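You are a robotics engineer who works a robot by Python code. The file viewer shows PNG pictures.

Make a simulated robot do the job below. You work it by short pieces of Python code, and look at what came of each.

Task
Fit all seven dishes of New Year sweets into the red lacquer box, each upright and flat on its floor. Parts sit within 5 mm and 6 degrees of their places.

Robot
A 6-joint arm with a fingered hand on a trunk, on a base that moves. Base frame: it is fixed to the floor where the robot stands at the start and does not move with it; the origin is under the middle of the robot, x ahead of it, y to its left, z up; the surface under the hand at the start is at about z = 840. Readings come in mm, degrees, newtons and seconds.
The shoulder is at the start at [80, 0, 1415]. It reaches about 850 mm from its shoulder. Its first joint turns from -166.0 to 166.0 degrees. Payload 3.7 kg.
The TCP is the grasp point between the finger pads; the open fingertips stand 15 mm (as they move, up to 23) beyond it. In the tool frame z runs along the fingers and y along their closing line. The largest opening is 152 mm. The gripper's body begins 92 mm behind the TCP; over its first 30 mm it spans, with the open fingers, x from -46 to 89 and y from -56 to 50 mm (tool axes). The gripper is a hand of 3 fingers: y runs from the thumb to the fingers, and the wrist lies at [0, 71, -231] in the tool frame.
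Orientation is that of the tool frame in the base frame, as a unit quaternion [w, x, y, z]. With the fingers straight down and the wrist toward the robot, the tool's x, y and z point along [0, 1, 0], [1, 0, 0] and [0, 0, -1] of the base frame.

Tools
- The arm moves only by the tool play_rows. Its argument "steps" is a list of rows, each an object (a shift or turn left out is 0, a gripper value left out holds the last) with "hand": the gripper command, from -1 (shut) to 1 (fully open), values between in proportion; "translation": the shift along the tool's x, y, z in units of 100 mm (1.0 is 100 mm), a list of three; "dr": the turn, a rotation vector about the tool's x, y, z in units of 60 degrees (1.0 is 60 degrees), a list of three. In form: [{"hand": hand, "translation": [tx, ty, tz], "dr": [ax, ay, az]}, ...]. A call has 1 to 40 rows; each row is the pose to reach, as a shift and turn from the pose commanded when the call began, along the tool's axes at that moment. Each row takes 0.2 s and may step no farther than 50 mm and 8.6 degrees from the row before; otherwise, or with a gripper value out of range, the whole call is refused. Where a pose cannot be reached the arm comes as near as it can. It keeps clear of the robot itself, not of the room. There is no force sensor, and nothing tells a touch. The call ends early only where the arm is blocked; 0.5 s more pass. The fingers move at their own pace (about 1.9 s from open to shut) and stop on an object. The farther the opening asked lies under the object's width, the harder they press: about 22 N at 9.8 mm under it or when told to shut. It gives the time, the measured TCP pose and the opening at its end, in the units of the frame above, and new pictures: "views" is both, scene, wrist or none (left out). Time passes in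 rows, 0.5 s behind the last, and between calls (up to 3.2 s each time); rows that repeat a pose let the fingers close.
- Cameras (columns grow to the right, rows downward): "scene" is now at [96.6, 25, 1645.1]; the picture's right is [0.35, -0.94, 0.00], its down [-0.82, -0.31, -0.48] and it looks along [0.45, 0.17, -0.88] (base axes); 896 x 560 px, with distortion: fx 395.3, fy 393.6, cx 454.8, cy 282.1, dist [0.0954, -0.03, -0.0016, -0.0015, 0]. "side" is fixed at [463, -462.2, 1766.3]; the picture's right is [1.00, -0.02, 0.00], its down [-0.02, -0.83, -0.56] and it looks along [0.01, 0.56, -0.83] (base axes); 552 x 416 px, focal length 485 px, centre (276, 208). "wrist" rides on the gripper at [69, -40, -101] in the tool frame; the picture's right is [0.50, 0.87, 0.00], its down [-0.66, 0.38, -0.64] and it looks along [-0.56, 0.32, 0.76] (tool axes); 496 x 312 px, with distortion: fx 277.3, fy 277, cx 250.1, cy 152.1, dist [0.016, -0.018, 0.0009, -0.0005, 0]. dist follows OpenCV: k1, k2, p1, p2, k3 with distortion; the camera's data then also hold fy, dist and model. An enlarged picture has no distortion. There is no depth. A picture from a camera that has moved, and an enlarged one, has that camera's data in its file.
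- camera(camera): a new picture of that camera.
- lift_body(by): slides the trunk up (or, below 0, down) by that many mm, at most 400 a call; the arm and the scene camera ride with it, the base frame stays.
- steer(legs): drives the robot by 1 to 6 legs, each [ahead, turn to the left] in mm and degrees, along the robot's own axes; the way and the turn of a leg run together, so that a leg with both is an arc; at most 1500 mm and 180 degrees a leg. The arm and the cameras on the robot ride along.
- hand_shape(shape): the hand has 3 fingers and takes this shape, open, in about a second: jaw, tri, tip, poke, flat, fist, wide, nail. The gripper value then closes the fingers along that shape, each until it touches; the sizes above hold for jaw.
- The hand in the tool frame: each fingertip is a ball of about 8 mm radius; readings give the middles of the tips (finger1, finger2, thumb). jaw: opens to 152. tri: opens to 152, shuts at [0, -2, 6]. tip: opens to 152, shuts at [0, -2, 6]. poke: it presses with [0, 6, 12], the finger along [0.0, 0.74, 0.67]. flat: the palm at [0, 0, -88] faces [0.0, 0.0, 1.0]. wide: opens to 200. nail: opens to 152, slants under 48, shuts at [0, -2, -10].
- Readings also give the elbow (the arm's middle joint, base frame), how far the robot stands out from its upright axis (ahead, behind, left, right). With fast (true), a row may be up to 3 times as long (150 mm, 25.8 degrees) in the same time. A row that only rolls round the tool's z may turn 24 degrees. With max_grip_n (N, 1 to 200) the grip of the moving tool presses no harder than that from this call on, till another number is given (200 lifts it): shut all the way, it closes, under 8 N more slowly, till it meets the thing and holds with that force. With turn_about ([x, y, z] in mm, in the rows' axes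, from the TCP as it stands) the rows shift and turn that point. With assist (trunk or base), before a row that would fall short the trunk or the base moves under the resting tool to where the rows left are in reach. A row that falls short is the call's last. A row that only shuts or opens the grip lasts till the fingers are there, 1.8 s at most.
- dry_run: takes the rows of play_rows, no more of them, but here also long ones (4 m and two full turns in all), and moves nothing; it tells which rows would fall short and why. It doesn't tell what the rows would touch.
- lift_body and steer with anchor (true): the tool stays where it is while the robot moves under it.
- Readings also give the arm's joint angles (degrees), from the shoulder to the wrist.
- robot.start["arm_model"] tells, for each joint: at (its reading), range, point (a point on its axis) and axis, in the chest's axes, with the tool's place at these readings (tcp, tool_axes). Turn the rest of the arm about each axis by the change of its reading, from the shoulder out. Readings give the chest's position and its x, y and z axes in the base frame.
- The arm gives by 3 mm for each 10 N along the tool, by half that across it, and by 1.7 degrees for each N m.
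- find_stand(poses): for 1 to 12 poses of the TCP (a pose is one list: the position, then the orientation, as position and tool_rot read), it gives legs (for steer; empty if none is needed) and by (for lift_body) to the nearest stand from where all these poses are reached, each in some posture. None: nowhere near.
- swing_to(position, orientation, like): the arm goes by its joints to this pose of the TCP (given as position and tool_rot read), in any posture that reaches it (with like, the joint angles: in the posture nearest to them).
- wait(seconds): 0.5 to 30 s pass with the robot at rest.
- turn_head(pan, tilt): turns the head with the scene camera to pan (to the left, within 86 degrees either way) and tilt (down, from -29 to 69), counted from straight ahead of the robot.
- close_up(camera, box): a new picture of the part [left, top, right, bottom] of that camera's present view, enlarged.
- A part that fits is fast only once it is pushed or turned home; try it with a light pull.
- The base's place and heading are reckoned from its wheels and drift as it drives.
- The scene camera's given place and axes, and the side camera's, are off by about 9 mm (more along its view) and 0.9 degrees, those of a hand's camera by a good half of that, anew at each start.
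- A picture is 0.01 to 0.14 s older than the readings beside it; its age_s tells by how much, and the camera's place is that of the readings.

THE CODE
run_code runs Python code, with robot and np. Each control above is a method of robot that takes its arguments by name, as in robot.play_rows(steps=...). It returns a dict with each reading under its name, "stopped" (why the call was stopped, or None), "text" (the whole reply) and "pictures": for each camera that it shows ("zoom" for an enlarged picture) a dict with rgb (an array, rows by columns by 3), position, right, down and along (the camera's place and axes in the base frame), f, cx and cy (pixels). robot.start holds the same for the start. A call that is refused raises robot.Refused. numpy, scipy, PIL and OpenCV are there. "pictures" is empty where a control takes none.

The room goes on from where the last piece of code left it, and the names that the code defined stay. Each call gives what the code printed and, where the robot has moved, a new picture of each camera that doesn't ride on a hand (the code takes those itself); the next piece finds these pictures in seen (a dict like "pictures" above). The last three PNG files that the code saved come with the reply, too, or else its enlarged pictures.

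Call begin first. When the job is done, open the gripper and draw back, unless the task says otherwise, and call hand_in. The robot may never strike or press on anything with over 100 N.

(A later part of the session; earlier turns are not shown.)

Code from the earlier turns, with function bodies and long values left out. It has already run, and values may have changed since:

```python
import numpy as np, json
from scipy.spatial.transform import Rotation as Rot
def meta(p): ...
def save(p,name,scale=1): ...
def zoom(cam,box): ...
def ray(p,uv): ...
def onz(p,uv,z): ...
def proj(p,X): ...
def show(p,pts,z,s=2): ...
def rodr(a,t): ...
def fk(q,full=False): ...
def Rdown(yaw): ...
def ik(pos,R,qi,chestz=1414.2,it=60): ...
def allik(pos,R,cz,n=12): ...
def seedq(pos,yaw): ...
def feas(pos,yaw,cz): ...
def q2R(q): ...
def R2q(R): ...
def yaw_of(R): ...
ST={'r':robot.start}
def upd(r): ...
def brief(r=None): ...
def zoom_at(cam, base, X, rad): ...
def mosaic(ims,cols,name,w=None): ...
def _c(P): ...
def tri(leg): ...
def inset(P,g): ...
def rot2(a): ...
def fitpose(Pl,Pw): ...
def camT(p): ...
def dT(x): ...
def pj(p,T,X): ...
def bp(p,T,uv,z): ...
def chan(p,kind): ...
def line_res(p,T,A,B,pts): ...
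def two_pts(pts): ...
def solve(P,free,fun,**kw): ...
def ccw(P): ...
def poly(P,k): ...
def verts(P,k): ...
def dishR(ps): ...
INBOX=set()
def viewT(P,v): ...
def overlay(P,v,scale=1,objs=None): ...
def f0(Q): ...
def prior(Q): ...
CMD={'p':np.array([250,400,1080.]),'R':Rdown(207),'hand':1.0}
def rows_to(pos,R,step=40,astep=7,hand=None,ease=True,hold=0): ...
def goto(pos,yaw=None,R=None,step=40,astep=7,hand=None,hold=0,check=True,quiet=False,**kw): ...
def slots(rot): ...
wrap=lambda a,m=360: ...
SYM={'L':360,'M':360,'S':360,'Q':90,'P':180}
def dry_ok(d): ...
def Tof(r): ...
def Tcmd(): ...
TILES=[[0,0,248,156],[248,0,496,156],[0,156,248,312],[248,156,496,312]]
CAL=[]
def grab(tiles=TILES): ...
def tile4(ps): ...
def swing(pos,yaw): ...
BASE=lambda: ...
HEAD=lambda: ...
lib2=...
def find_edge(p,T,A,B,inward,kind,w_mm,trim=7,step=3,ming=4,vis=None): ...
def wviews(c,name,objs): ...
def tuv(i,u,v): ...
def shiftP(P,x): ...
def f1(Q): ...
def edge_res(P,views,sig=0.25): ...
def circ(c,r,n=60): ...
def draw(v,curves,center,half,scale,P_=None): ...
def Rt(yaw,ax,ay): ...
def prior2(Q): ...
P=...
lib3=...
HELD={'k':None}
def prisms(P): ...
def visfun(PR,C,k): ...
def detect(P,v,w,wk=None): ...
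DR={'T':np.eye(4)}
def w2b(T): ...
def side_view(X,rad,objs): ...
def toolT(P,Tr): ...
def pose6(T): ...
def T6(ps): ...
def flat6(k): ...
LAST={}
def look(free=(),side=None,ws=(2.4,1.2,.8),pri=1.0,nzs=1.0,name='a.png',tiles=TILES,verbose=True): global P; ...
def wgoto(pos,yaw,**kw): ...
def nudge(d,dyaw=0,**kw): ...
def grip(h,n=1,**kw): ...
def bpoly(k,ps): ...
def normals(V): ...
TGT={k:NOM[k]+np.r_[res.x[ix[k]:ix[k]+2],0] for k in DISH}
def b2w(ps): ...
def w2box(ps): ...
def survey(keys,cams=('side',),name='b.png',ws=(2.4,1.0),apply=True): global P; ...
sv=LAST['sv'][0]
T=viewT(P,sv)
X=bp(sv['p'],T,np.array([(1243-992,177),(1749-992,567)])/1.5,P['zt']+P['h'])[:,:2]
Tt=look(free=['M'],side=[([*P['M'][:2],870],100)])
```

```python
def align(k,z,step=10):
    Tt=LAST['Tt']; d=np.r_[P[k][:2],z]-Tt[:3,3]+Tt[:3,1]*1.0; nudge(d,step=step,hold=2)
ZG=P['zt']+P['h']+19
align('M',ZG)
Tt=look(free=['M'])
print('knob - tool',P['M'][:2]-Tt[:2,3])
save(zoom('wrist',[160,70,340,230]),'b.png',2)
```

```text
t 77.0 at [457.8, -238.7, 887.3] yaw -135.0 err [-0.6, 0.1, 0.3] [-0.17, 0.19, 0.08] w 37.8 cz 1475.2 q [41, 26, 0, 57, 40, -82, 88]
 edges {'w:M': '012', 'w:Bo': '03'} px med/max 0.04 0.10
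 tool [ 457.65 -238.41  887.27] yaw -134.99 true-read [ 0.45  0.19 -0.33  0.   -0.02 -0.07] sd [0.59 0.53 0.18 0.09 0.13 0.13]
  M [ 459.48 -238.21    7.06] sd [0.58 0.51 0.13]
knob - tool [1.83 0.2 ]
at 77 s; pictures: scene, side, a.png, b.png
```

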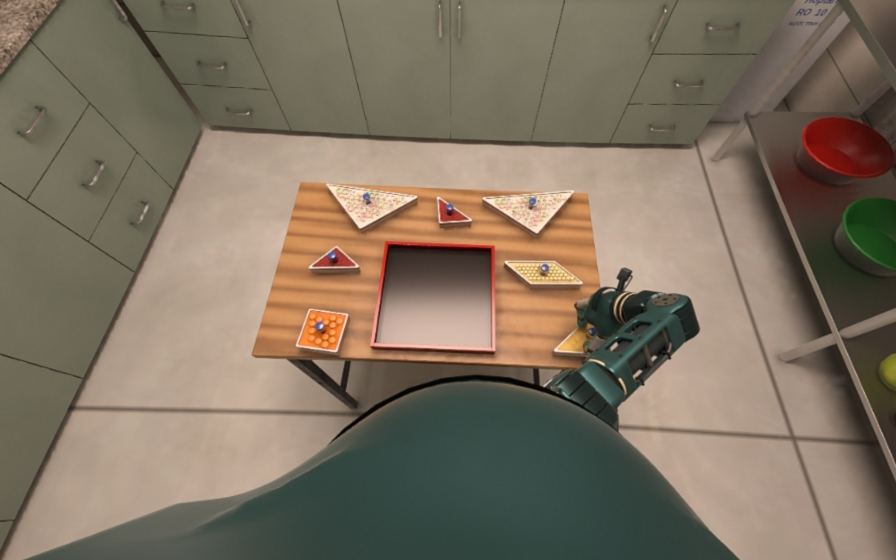

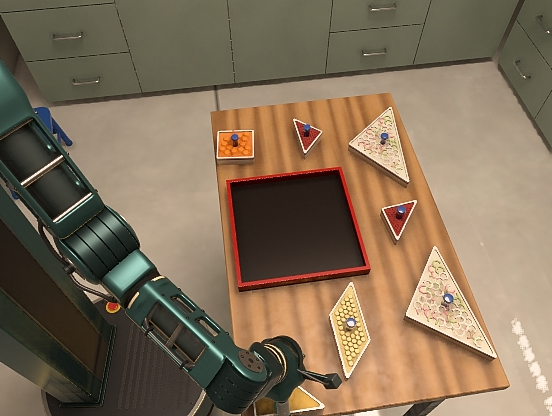

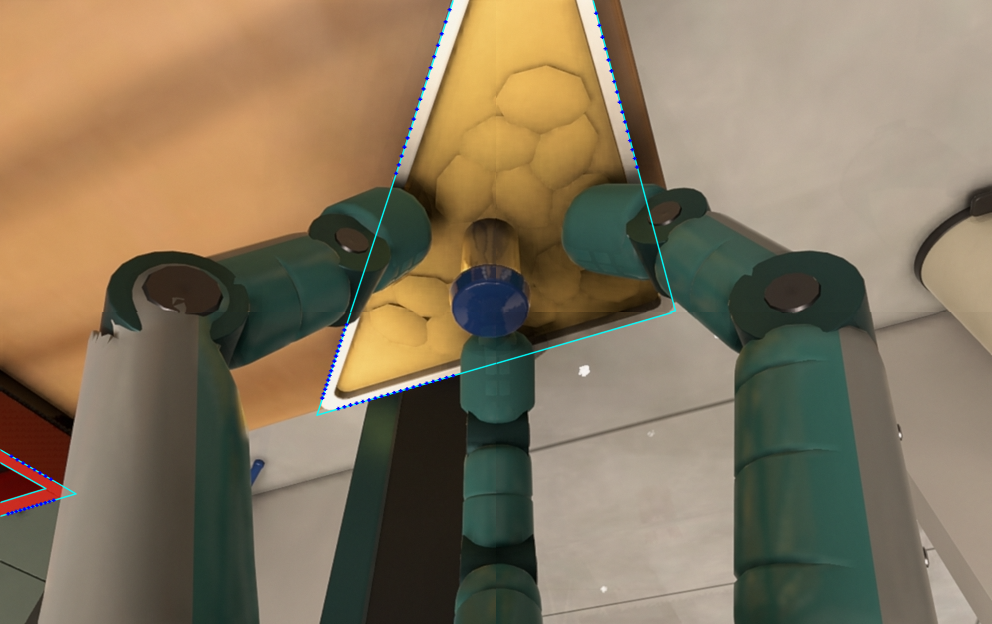

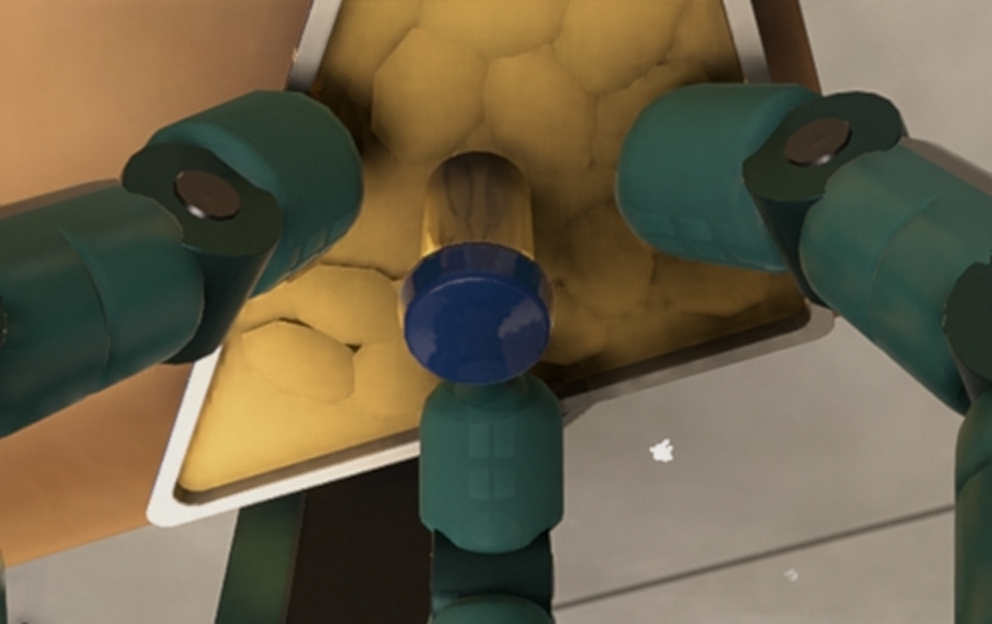

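```python
nudge([1.3,1.0,0],hold=1)
grip(-0.7)
grip(-1,n=3,max_grip_n=15)
def attach(k):
    Tt=toolT(P,DR['T']@Tof(ST['r'])); P[k]=flat6(k); INBOX.discard(k); HELD['k']=k; HELD['T']=np.linalg.inv(Tt)@T6(P[k])
attach('M')
Tt=look(pri=2)
save(zoom('wrist',[160,70,340,230]),'b.png',2)
```

```text
t 77.5 at [459.1, -237.7, 887.3] yaw -135.0 err [0.9, -1.0, 1.1] [-0.27, 0.24, 0.08] w 37.8 cz 1475.2 q [41, 26, 0, 57, 40, -82, 88]
grip -0.7 w 22.4 [[17.3, 10.7, 5.9], [-17.4, 10.7, 6.1], [0.4, -20.0, 6.0]] [460.0, -238.8, 888.5] None
grip -1 w 10.5 [[11.1, 5.8, 6.0], [-10.8, 6.4, 6.3], [-0.2, -13.2, 6.2]] [459.9, -238.7, 887.9] None
 edges {'w:M': '012', 'w:Bi': '3', 'w:Bo': '03'} px med/max 0.04 0.10
 tool [ 459.33 -239.16  887.73] yaw -134.83 true-read [-0.57 -0.46 -0.17 -0.02  0.    0.09] sd [0.71 0.75 0.51 0.11 0.13 0.14]
  M [ 459.87 -237.77    7.15  868.     -0.18   -0.06] sd [0.71 0.75 0.16 1.21 0.48 1.49]
  in hand [-0.6  -1.46 19.73] normal [-0.0032, 0.0033, -1.0] yaw 141.98
at 81 s; pictures: scene, side, a.png, b.png
```

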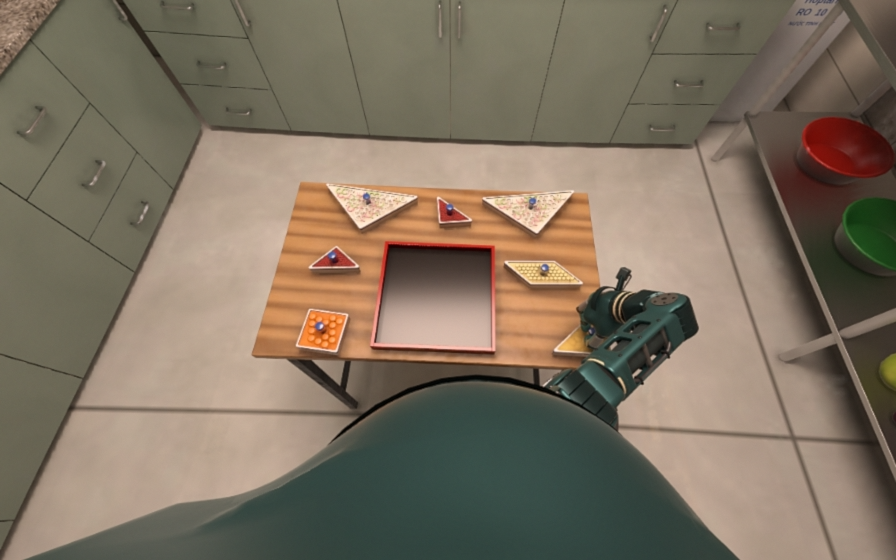

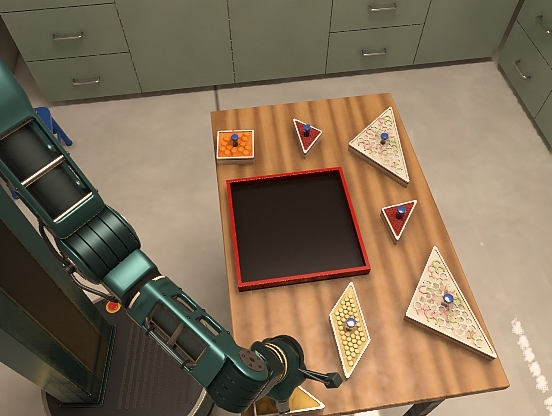

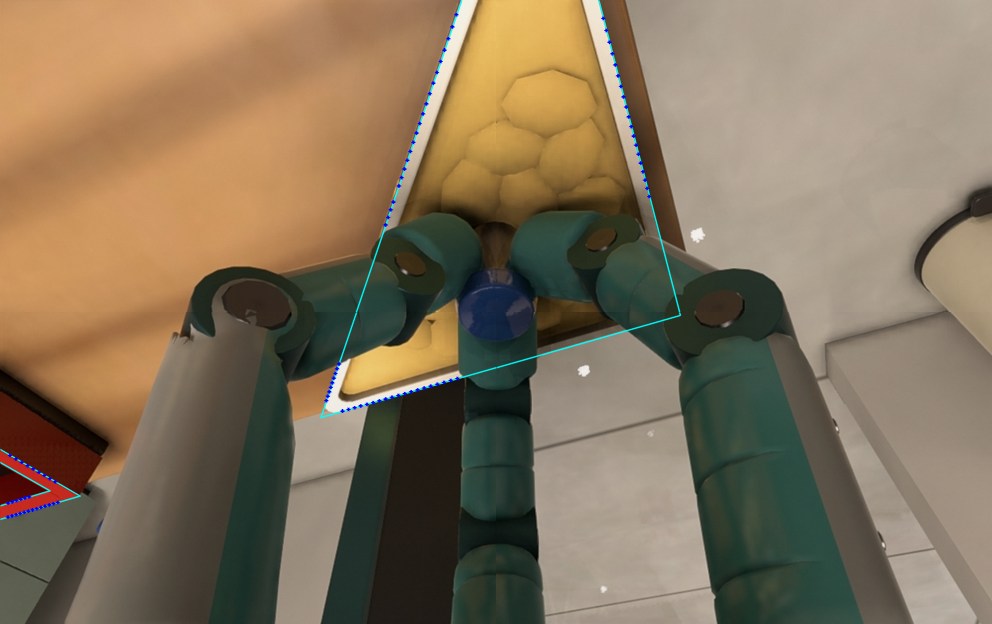

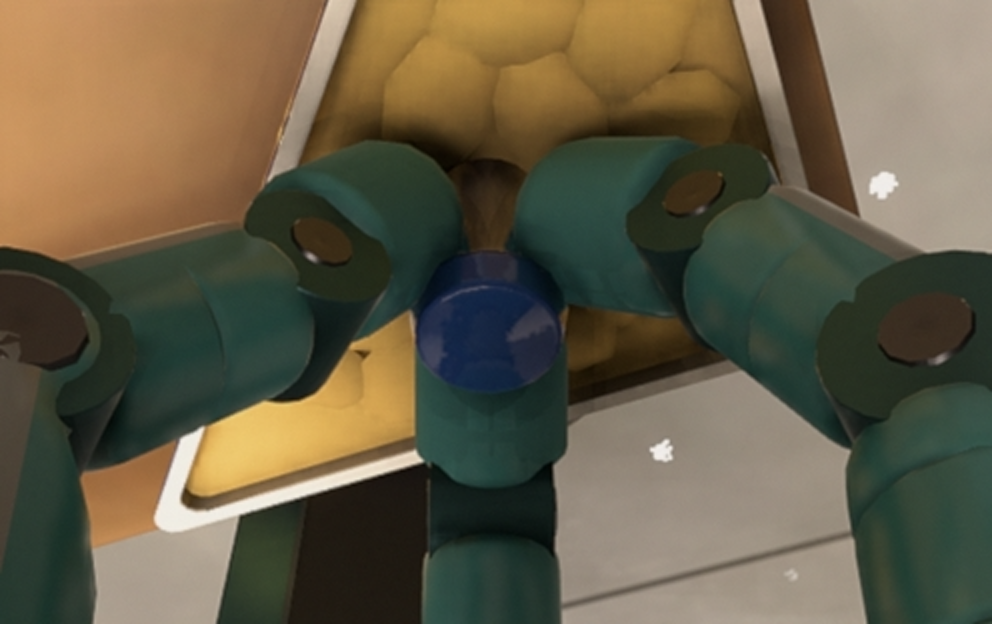

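```python
nudge([0,0,20],step=5,hold=1)
Tt=look(pri=2,name=None)
assert abs(HELD['T'][2,3]-19.7)<4
nudge([0,0,35],step=12)
def tool_for(k,ps,zrim):
    """tool pose (world) that puts the held dish level at ps with its rim at zrim"""
    return T6(np.r_[ps,zrim,0,0])@np.linalg.inv(HELD['T'])
ZF=P['zt']+P['bf']+P['h']
Tg=tool_for('M',b2w(TGT['M']+[6,6,0]),ZF+35)
wgoto(Tg[:3,3]+[0,0,12],yaw_of(Tg[:3,:3]),step=22,hold=2)
Tt=look(side=[([*Tg[:2,3],890],110)],pri=1.5)
```

```text
t 82.6 at [459.1, -237.7, 907.3] yaw -135.0 err [0.4, 0.6, 0.1] [-0.27, 0.24, 0.08] w 10.5 cz 1475.1 q [41, 25, 0, 63, 40, -86, 92]
 edges {'w:M': '012', 'w:Bi': '03', 'w:Bo': '03'} px med/max 0.06 0.28
 tool [ 458.67 -237.98  906.88] yaw -134.80 true-read [-0.83 -0.88 -0.52 -0.09  0.01  0.12] sd [0.89 1.05 0.71 0.15 0.13 0.17]
  M [ 459.6  -237.12    6.95  887.85   -0.13    0.1 ] sd [0.89 1.04 0.19 1.33 0.48 1.52]
  in hand [ 0.02 -1.41 19.01] normal [0.0011, 0.0047, -1.0] yaw 141.75
t 84.3 at [459.1, -237.7, 942.3] yaw -135.0 err [-0.1, 0.2, 0.5] [-0.27, 0.24, 0.08] w 10.5 cz 1475.2 q [41, 24, 0, 72, 40, -92, 97]
t 88.4 at [433.3, 26.9, 939.4] yaw -134.0 err [-1.4, 0.3, -0.1] [0.06, -0.15, -0.05] w 11.2 cz 1475.2 q [4, 1, 0, 104, 30, -78, 130]
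 edges {'w:M': '012', 'w:Bi': '02', 'w:Bo': '02', 'w:Q': '03', 's:Bi': '0', 's:Bo': '03', 's:M': '01'} px med/max 0.04 0.29
 tool [430.85  27.33 939.55] yaw -134.05 true-read [-1.05  0.13  0.25  0.07  0.03 -0.  ] sd [0.26 0.14 0.29 0.08 0.11 0.05]
  M [432.83  27.56   7.55 919.53  -0.3   -0.44] sd [0.23 0.11 0.07 0.17 0.38 0.4 ]
  in hand [ 1.26 -1.48 20.03] normal [-0.0093, -0.0015, -1.0] yaw 141.60
at 88 s; pictures: scene, side, a.png
```

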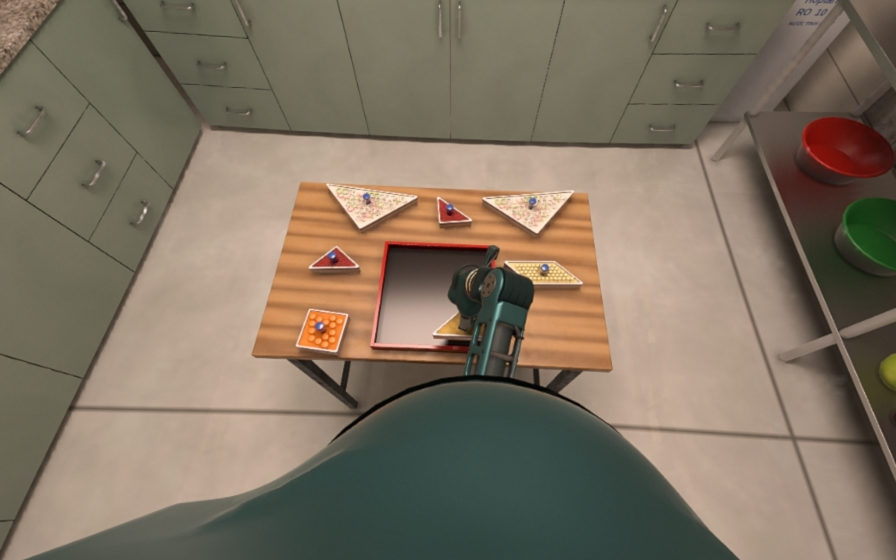

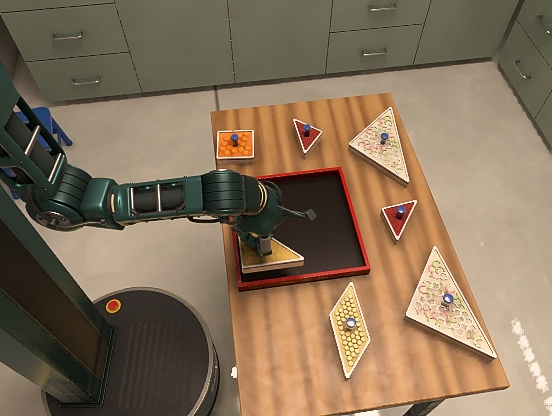

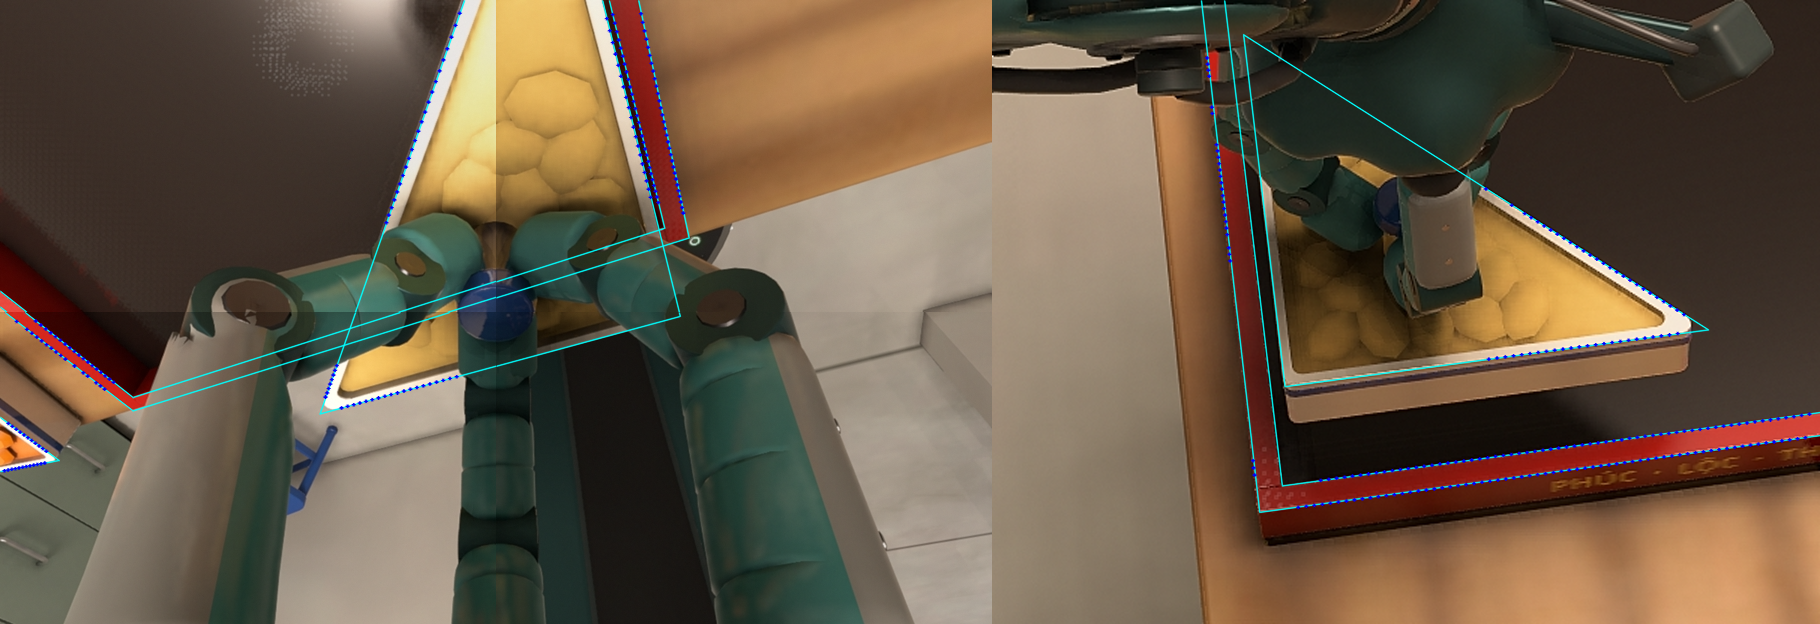

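```python
def rounded(V,r=2.5,n=5):
    W=inset(V,r); N=normals(V); out=[]
    for i in range(len(V)):
        a0=np.arctan2(N[i-1,1],N[i-1,0]); a1=a0+(np.arctan2(N[i,1],N[i,0])-a0)%(2*np.pi)
        out+=[W[i]+r*np.array([np.cos(a),np.sin(a)]) for a in np.linspace(a0,a1,n)]
    return np.array(out)
def outline(k):
    ps=P[k]; V=rounded(poly(P,k))
    if len(ps)==6: W=(np.c_[V,np.full(len(V),-P['h']*.8)]@dishR(ps).T)[:,:2]+ps[:2]
    else: W=V@rot2(ps[2]).T+ps[:2]
    return (W-P['B'][:2])@rot2(P['B'][2])
def gaps(k):
    A=outline(k); o={}
    for nm,n in (('far',[1,0]),('near',[-1,0]),('left',[0,1]),('right',[0,-1])):
        g=P['bi']/2-(A@n).max()
        if g<9: o[nm]=round(float(g),2)
    for j in INBOX:
        if j==k: continue
        B=outline(j); N=np.r_[normals(A),normals(B)]; g=max(max((B@n).min()-(A@n).max(),(A@n).min()-(B@n).max()) for n in N)
        if g<9: o[j]=round(float(g),2)
    return o
def report(k):
    e=w2box(P[k][:3])-TGT[k]; e[2]=wrap(e[2],SYM[k[0]])
    print('  >>',k,'off target',e,'above floor %.2f'%(flat6(k)[3]-ZF),'tilt',flat6(k)[4:],'gaps',gaps(k))
def servo(off=(0,0,0),dz=0,step=6,level=0.,gain=1.,hold=2,**kw):
    k=HELD['k']; g=b2w(TGT[k]+np.array(off,float)); ps=P[k]
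    dyaw=wrap(g[2]-ps[2],SYM[k[0]])*gain
    dR=Rot.from_euler('z',dyaw,degrees=True).as_matrix()@Rot.from_rotvec(-np.radians([ps[4],ps[5],0])*level).as_matrix()
    c=np.array([ps[0],ps[1],ps[3]]); tp=LAST['Tt'][:3,3]
    d=np.r_[(g[:2]-c[:2])*gain,ZF+dz-c[2]]+dR@(tp-c)-(tp-c)
    Rb=DR['T'][:3,:3]
    return goto(CMD['p']+Rb.T@d,R=Rb.T@dR@Rb@CMD['R'],step=step,astep=3,hold=hold,**kw)
def see(pri=.5,free=(),rad=None,**kw):
    k=HELD['k']; X=(DR['T']@Tof(ST['r']))[:3,3]
    look(side=[([X[0],X[1],X[2]-20],rad or {'L':125,'M':100,'S':80,'Q':80,'P':105}[k[0]])],pri=pri,free=free,**kw); report(k)
servo((4,4,0),26); see(name=None)
assert min(gaps('M').values())>2
servo((4,4,0),3); see()
```

```text
t 90.7 at [433.0, 24.9, 919.2] yaw -133.8 err [0.1, 1.2, -0.3] [0.06, -0.15, -0.24] w 11.2 cz 1475.2 q [5, 1, 0, 100, 31, -75, 128]
 edges {'w:M': '01', 'w:Bi': '02', 'w:Bo': '023', 's:Bi': '03', 's:Bo': '03', 's:M': '01'} px med/max 0.07 0.49
 tool [433.69  25.83 919.25] yaw -133.96 true-read [ 0.59 -0.27  0.35 -0.12 -0.01  0.08] sd [0.23 0.16 0.35 0.1  0.12 0.09]
  M [434.11  25.87   7.55 899.56  -0.45  -0.62] sd [0.21 0.1  0.1  0.36 0.41 0.37]
  in hand [ 0.22 -0.29 19.69] normal [-0.0105, 0.0007, -0.9999] yaw 141.52
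  >> M off target [ 5.6   4.06 -0.2 ] above floor 26.20 tilt [-0.45 -0.62] gaps {'near': 6.07, 'right': 4.0}
t 93.0 at [431.4, 24.7, 896.0] yaw -133.6 err [0.6, 1.0, -0.7] [0.0, 0.0, 0.18] w 11.2 cz 1475.2 q [5, 1, 0, 95, 32, -71, 125]
 edges {'w:M': '01', 'w:Bi': '023', 'w:Bo': '023', 's:Bi': '03', 's:Bo': '03', 's:M': '01'} px med/max 0.11 0.61
 tool [432.09  26.03 894.81] yaw -133.38 true-read [ 0.09  0.33 -0.49 -0.12 -0.05  0.05] sd [0.22 0.12 0.33 0.09 0.14 0.06]
  M [432.62  25.45   7.97 876.19  -0.71  -0.61] sd [0.21 0.08 0.08 0.45 0.47 0.37]
  in hand [ 0.75  0.04 18.61] normal [-0.0141, -0.0008, -0.9999] yaw 141.36
  >> M off target [4.08 3.84 0.23] above floor 2.84 tilt [-0.71 -0.61] gaps {'near': 4.35, 'right': 3.8}
at 93 s; pictures: scene, side, a.png
```

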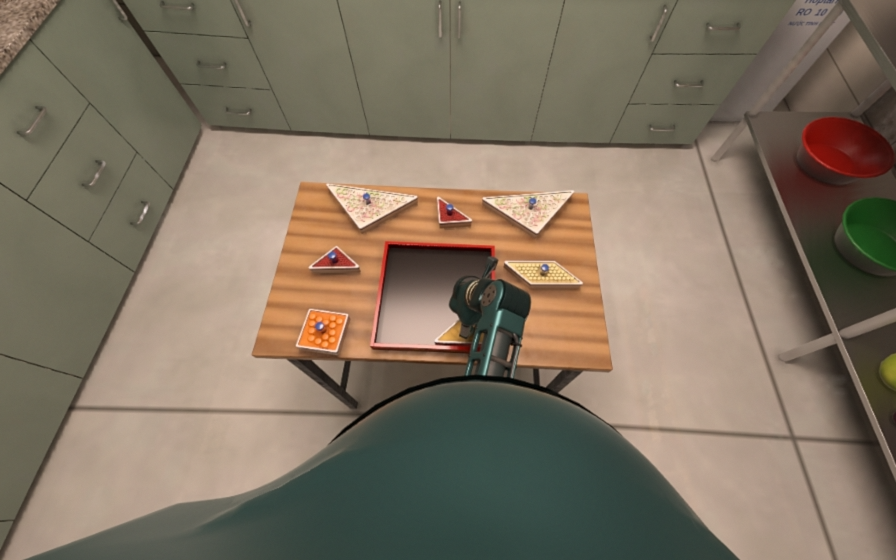

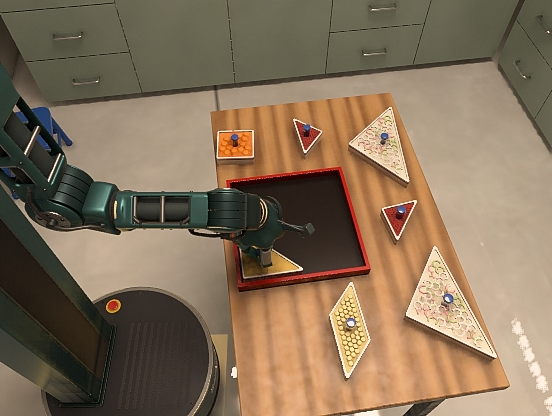

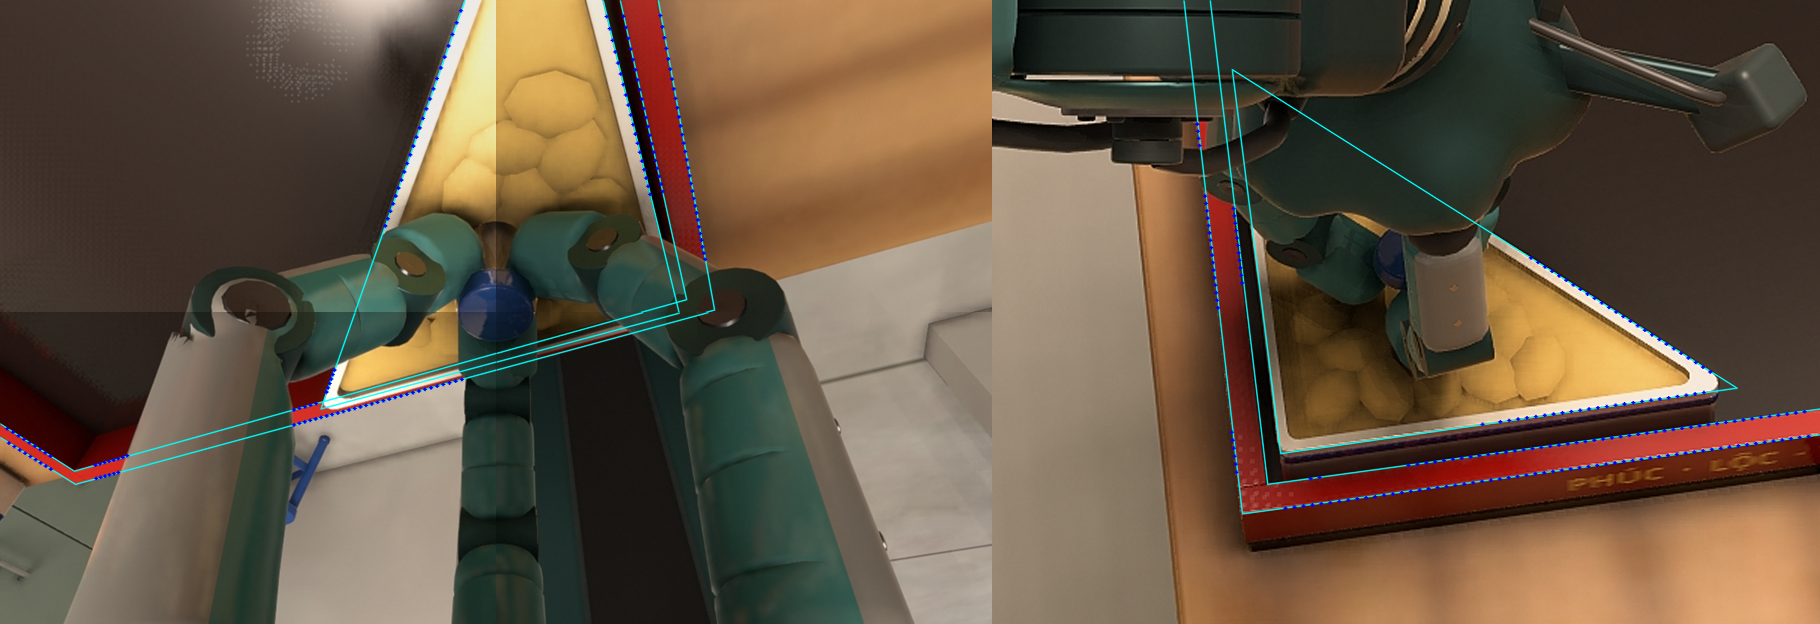

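```python
Ds=[]
for c in CAL:
    D=[np.linalg.inv(Tof(c['r']))@camT(p) for p in c['ps']]; Ds.append(D[-1])
    print([d[:3,3].round(1).tolist() for d in D])
for v in LAST['vs']: print((np.linalg.inv(LAST['Tr'])@camT(v['p']))[:3,3],v['p']['position'],v['p']['along'].tolist())
r=robot.close_up(camera='wrist',box=TILES[0]); print([k for k in r],r['text'])
```

```text
[[71.0, -39.4, -99.9], [71.0, -39.4, -99.9], [71.0, -39.4, -99.9], [71.0, -39.4, -99.9]]
[[67.8, -41.7, -100.7], [67.8, -41.7, -100.7], [67.8, -41.7, -100.7], [67.8, -41.7, -100.7]]
[[70.6, -40.2, -100.7], [70.6, -40.2, -100.7], [70.6, -40.2, -100.7], [70.6, -40.2, -100.7]]
[[69.4, -38.3, -100.4], [69.4, -38.3, -100.4], [69.4, -38.3, -100.4], [69.4, -38.3, -100.4]]
[[68.3, -40.0, -100.7], [68.3, -40.0, -100.7], [68.3, -40.0, -100.7], [68.3, -40.0, -100.7]]
[[68.2, -38.7, -100.4], [68.2, -38.7, -100.4], [68.2, -38.7, -100.4], [68.2, -38.7, -100.4]]
[[67.0, -39.3, -99.6], [67.0, -39.3, -99.6], [67.0, -39.3, -99.6], [67.0, -39.3, -99.6]]
[[67.1, -41.2, -101.4], [67.1, -41.2, -101.4], [67.1, -41.2, -101.4], [67.1, -41.2, -101.4]]
[[70.1, -41.0, -101.4], [70.1, -41.0, -101.4], [70.1, -41.0, -101.4], [70.1, -41.0, -101.4]]
[[68.2, -39.1, -101.0], [68.2, -39.1, -101.0], [68.2, -39.1, -101.0], [68.2, -39.1, -101.0]]
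[[68.9, -40.7, -101.0], [68.9, -40.7, -101.0], [68.9, -40.7, -101.0], [68.9, -40.7, -101.0]]
[[70.6, -39.5, -101.4], [70.6, -39.5, -101.4], [70.6, -39.5, -101.4], [70.6, -39.5, -101.4]]
[[68.9, -39.2, -100.7], [68.9, -39.2, -100.7], [68.9, -39.2, -100.7], [68.9, -39.2, -100.7]]
[[70.6, -40.3, -100.8], [70.6, -40.3, -100.8], [70.6, -40.3, -100.8], [70.6, -40.3, -100.8]]
[[70.0, -39.1, -100.9], [70.0, -39.1, -100.9], [70.0, -39.1, -100.9], [70.0, -39.1, -100.9]]
[[69.7, -40.2, -101.7], [69.7, -40.2, -101.7], [69.7, -40.2, -101.7], [69.7, -40.2, -101.7]]
[[68.9, -41.7, -100.5], [68.9, -41.7, -100.5], [68.9, -41.7, -100.5], [68.9, -41.7, -100.5]]
[  69.68  -38.98 -102.8 ] [509.4   6.1 998.1] [-0.6243, 0.1514, -0.7664]
[  69.68  -38.98 -102.8 ] [509.4   6.1 998.1] [-0.6243, 0.1514, -0.7664]
[  69.68  -38.98 -102.8 ] [509.4   6.1 998.1] [-0.6243, 0.1514, -0.7664]
[  69.68  -38.98 -102.8 ] [509.4   6.1 998.1] [-0.6243, 0.1514, -0.7664]
['stopped', 'text', '1.98 times; it has an f, cx and cy of its own', 'pictures'] 1.98 times; it has an f, cx and cy of its own
at 93 s; pictures: 248_zoom.png
```

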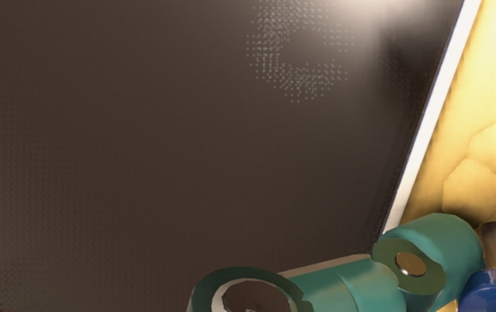

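```python
TCN=np.eye(4); TCN[:3,3]=np.mean([d[:3,3] for d in Ds],0); TCN[:3,:3]=Rot.from_matrix([d[:3,:3] for d in Ds]).mean().as_matrix(); print(TCN)
src=lib3[lib3.index('def look('):lib3.index('def wgoto')].replace("Tr=DR['T']@Tof(c['r'])","Tr=DR['T']@camT(c['ps'][0])@np.linalg.inv(TCN)")
src=src.replace("p['_T']=DR['T']@camT(p)","p['_T']=Tr@TCN")
exec(src); LOOKSRC=src
FE=lib2.split('def detect')[0].replace('ci.min()<125','ci.min()<75').replace('ci[2]<0.74*ci[0]','ci[2]<0.63*ci[0]'); exec(FE)
def attach(k):
    P[k]=flat6(k); INBOX.discard(k); HELD['k']=k; HELD['T']=np.linalg.inv(LAST['Tt'])@T6(P[k])
HELD['T'][:3,3]=[0,-1,19.7]
see(pri=1.5,ws=(3,2,1.2,.8),name=None); see(pri=1)
```

```text
[[   0.5    -0.66   -0.56   69.13]
 [   0.87    0.38    0.32  -39.97]
 [  -0.     -0.64    0.77 -100.77]
 [   0.      0.      0.      1.  ]]
 edges {'w:M': '012', 'w:Bi': '023', 'w:Bo': '023', 's:Bi': '03', 's:Bo': '03', 's:M': '012'} px med/max 0.09 0.62
 tool [431.81  24.99 896.12] yaw -133.45 true-read [-0.1   0.12 -1.11  0.04 -0.01  0.03] sd [0.12 0.1  0.27 0.08 0.13 0.05]
  M [432.38  25.36   7.96 877.14  -0.24  -0.15] sd [0.09 0.08 0.07 0.16 0.18 0.25]
  in hand [ 0.16 -0.6  18.98] normal [-0.0051, -0.0045, -1.0] yaw 141.41
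  >> M off target [3.82 3.79 0.21] above floor 3.78 tilt [-0.24 -0.15] gaps {'near': 3.97, 'right': 3.95}
 edges {'w:M': '012', 'w:Bi': '023', 'w:Bo': '023', 's:Bi': '03', 's:Bo': '03', 's:M': '012'} px med/max 0.10 0.61
 tool [431.81  24.98 896.12] yaw -133.45 true-read [-0.1   0.12 -1.11  0.04 -0.01  0.03] sd [0.12 0.09 0.27 0.07 0.12 0.05]
  M [432.38  25.36   7.96 877.14  -0.23  -0.15] sd [0.09 0.08 0.07 0.16 0.18 0.24]
  in hand [ 0.16 -0.6  18.98] normal [-0.0051, -0.0044, -1.0] yaw 141.41
  >> M off target [3.83 3.79 0.21] above floor 3.78 tilt [-0.23 -0.15] gaps {'near': 3.97, 'right': 3.95}
at 93 s; pictures: a.png
```

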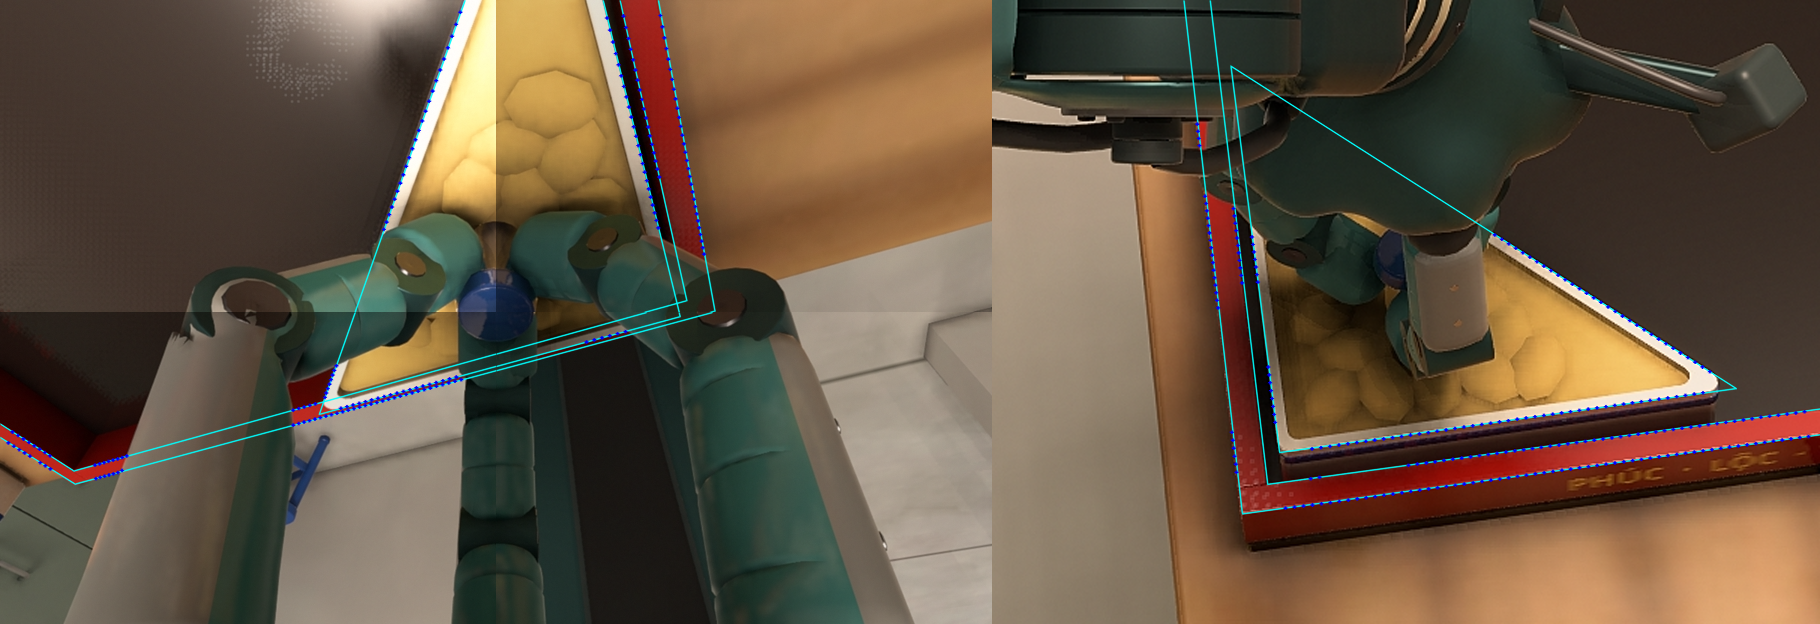

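```python
servo((1.3,1.3,0),2,step=1.5); see(name=None)
servo((0,0,0),1.2,step=1); see()
```

```text
t 95.1 at [429.2, 21.9, 894.2] yaw -133.8 err [1.2, 1.1, -0.9] [0.0, 0.0, 0.39] w 11.3 cz 1475.2 q [6, 0, 0, 95, 32, -71, 124]
 edges {'w:M': '012', 'w:Bi': '023', 'w:Bo': '023', 's:Bi': '0', 's:Bo': '03', 's:M': '012'} px med/max 0.10 0.54
 tool [429.82  22.3  894.53] yaw -133.48 true-read [ 0.88 -1.63 -0.86  0.06 -0.02  0.09] sd [0.13 0.08 0.25 0.07 0.12 0.05]
  M [430.39  22.69   7.88 875.5    0.3    0.01] sd [0.09 0.07 0.07 0.16 0.26 0.23]
  in hand [ 0.17 -0.62 19.03] normal [0.0028, 0.001, -1.0] yaw 141.36
  >> M off target [1.5  1.41 0.13] above floor 2.15 tilt [0.3  0.01] gaps {'near': 1.72, 'right': 1.82}
t 97.2 at [427.9, 20.3, 893.3] yaw -134.0 err [1.3, -0.2, 0.7] [0.17, -0.19, 0.01] w 11.1 cz 1476.8 q [6, 0, 0, 95, 32, -71, 124]
 edges {'w:M': '012', 'w:Bo': '03', 'w:Bi': '23', 's:Bi': '0', 's:Bo': '03', 's:M': '012'} px med/max 0.07 0.55
 tool [428.59  20.15 894.56] yaw -133.93 true-read [-0.21 -1.69 -1.53  0.13  0.    0.04] sd [0.12 0.13 0.29 0.09 0.12 0.05]
  M [429.1   20.66   7.66 875.75   0.02   0.19] sd [0.08 0.11 0.07 0.19 0.19 0.26]
  in hand [ 0.03 -0.65 18.81] normal [0.0018, -0.0057, -1.0] yaw 141.59
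  >> M off target [-0.06 -0.42 -0.09] above floor 2.39 tilt [0.02 0.19] gaps {'near': 0.21, 'right': -0.13}
at 97 s; pictures: scene, side, a.png
```

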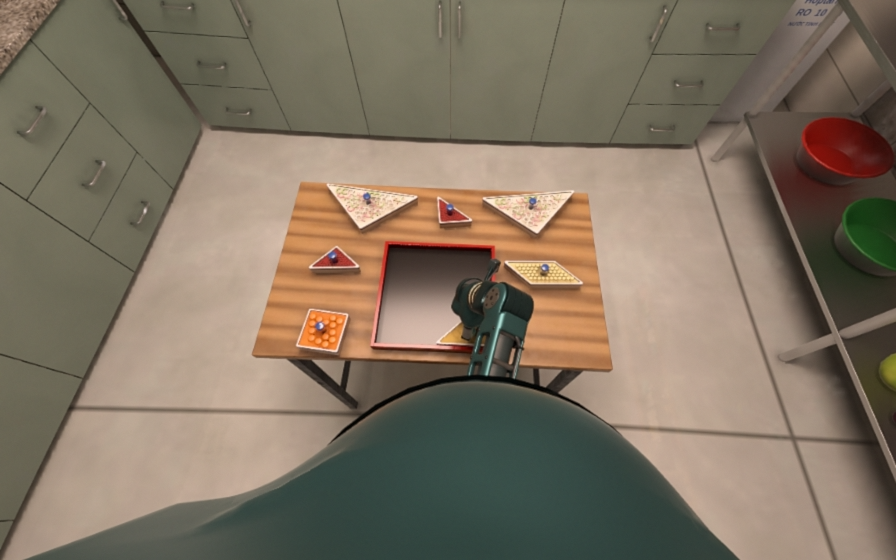

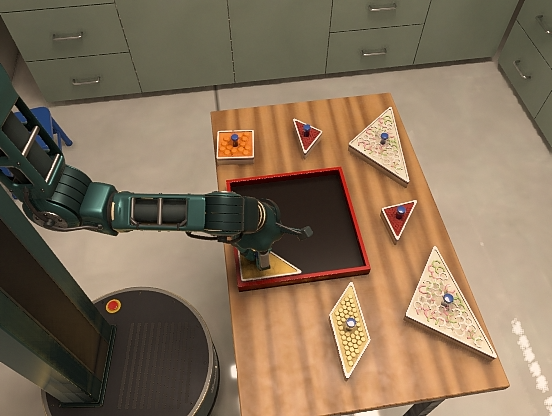

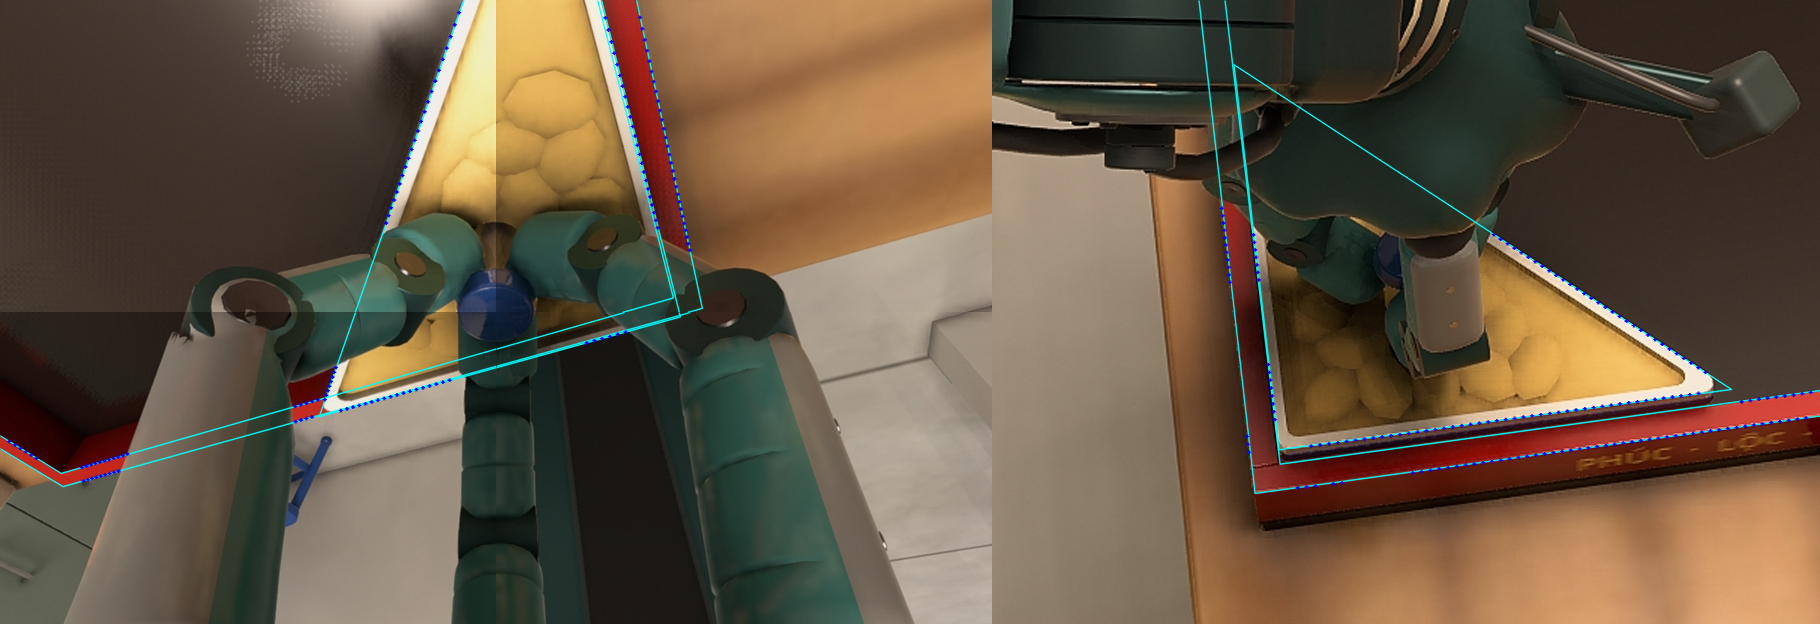

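```python
servo((0,-.2,0),0,step=1); see(name=None)
nudge([0,0,-1],step=1,hold=2); see()
```

```text
t 99.3 at [428.0, 20.5, 890.9] yaw -133.9 err [1.1, 0.0, 2.6] [0.13, -0.3, -0.18] w 11.6 cz 1475.9 q [6, 0, 0, 95, 32, -71, 124]
 edges {'w:M': '012', 'w:Bo': '023', 'w:Bi': '23', 's:Bi': '0', 's:Bo': '03', 's:M': '012'} px med/max 0.07 0.39
 tool [428.5   20.57 893.99] yaw -134.00 true-read [ 0.72 -0.36  0.38  0.08 -0.01  0.01] sd [0.12 0.12 0.26 0.07 0.12 0.05]
  M [429.07  20.74   7.64 875.59   0.32  -0.02] sd [0.09 0.1  0.07 0.17 0.25 0.23]
  in hand [ 0.23 -0.42 18.4 ] normal [0.0066, -0.0011, -1.0] yaw 141.64
  >> M off target [-0.08 -0.34 -0.11] above floor 2.24 tilt [ 0.32 -0.02] gaps {'near': 0.26, 'right': 0.02}
t 100.6 at [428.0, 20.5, 889.9] yaw -133.9 err [1.3, 1.2, 3.6] [0.13, -0.3, -0.18] w 12.0 cz 1475.7 q [6, 0, 0, 95, 32, -71, 124]
 edges {'w:M': '012', 'w:Bo': '023', 'w:Bi': '23', 's:Bi': '0', 's:Bo': '03', 's:M': '012'} px med/max 0.06 0.39
 tool [428.74  20.6  893.59] yaw -133.99 true-read [ 0.82 -0.4   0.23  0.13  0.    0.03] sd [0.12 0.11 0.26 0.08 0.12 0.05]
  M [429.13  20.74   7.65 875.63   0.07   0.07] sd [0.09 0.1  0.07 0.18 0.17 0.24]
  in hand [ 0.14 -0.27 17.97] normal [0.0044, -0.0058, -1.0] yaw 141.64
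  >> M off target [-0.02 -0.35 -0.1 ] above floor 2.27 tilt [0.07 0.07] gaps {'near': 0.29, 'right': -0.06}
at 101 s; pictures: scene, side, a.png
```

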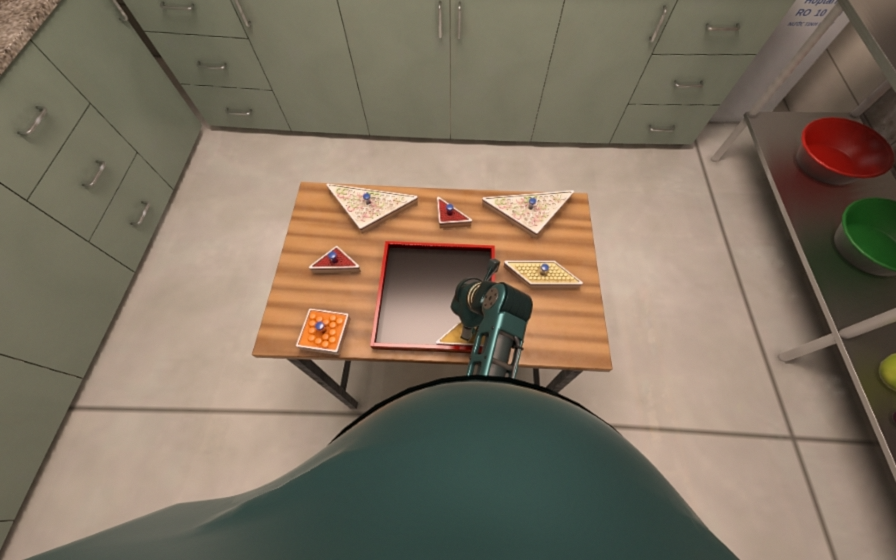

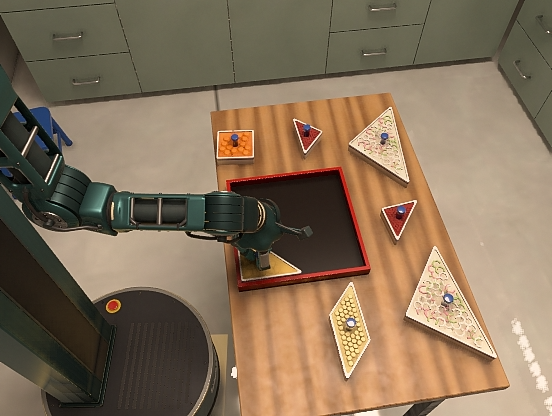

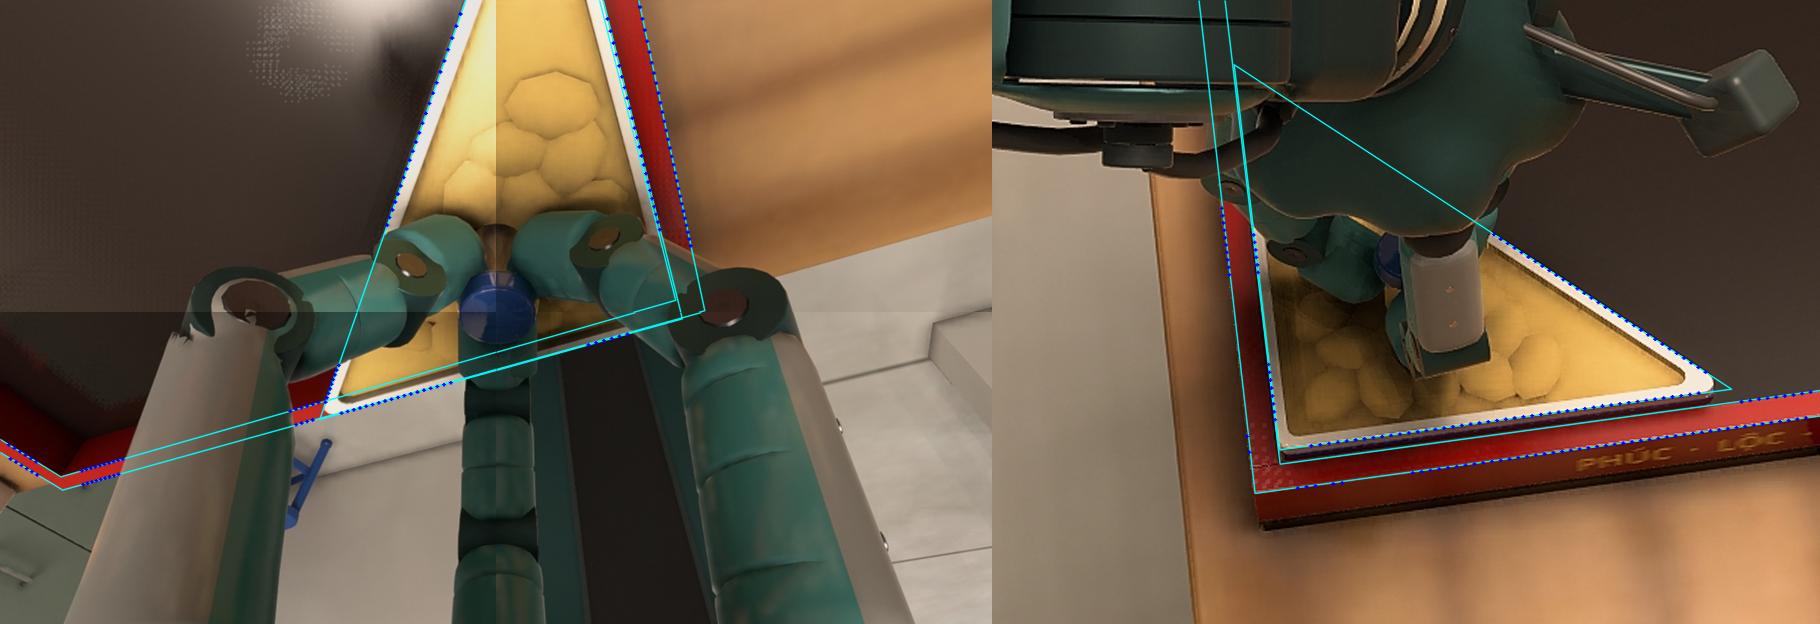

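```python
P['bf']=7.75; ZF=P['zt']+P['h']+P['bf']
nudge([0,0,3.2],step=1.5,hold=1)
def release(h=-0.6,up=45):
    k=HELD['k']; grip(h); HELD['k']=None; P[k]=P[k][:3].copy(); INBOX.add(k)
    nudge([0,0,up],step=10)
release()
look(free=['M'],side=[([*P['M'][:2],880],100)]); report('M')
```

```text
t 102.5 at [428.0, 20.5, 893.1] yaw -133.9 err [1.2, 0.7, 0.9] [0.11, -0.04, -0.18] w 12.1 cz 1476.0 q [6, 0, 0, 95, 32, -71, 124]
grip -0.6 w 31.0 [[20.7, 10.3, 5.9], [-19.9, 12.7, 6.3], [0.5, -23.2, 5.9]] [429.3, 20.9, 893.3] None
t 105.7 at [428.0, 20.5, 938.1] yaw -133.9 err [-0.1, 0.2, 0.4] [0.11, -0.04, -0.18] w 31.4 cz 1475.8 q [6, 0, 0, 104, 31, -79, 129]
 edges {'w:Bo': '023', 'w:M': '012', 'w:Bi': '2', 'w:Q': '03', 's:Bi': '0', 's:Bo': '03', 's:M': '012'} px med/max 0.08 0.39
 tool [428.26  20.56 937.96] yaw -134.03 true-read [ 0.04 -0.38 -1.33  0.11 -0.02 -0.02] sd [0.18 0.11 0.19 0.05 0.11 0.05]
  M [429.05  20.57   7.76] sd [0.08 0.08 0.08]
  >> M off target [-0.12 -0.51  0.01] above floor 0.00 tilt [0. 0.] gaps {'near': 0.26, 'right': -0.12}
at 106 s; pictures: scene, side, a.png
```

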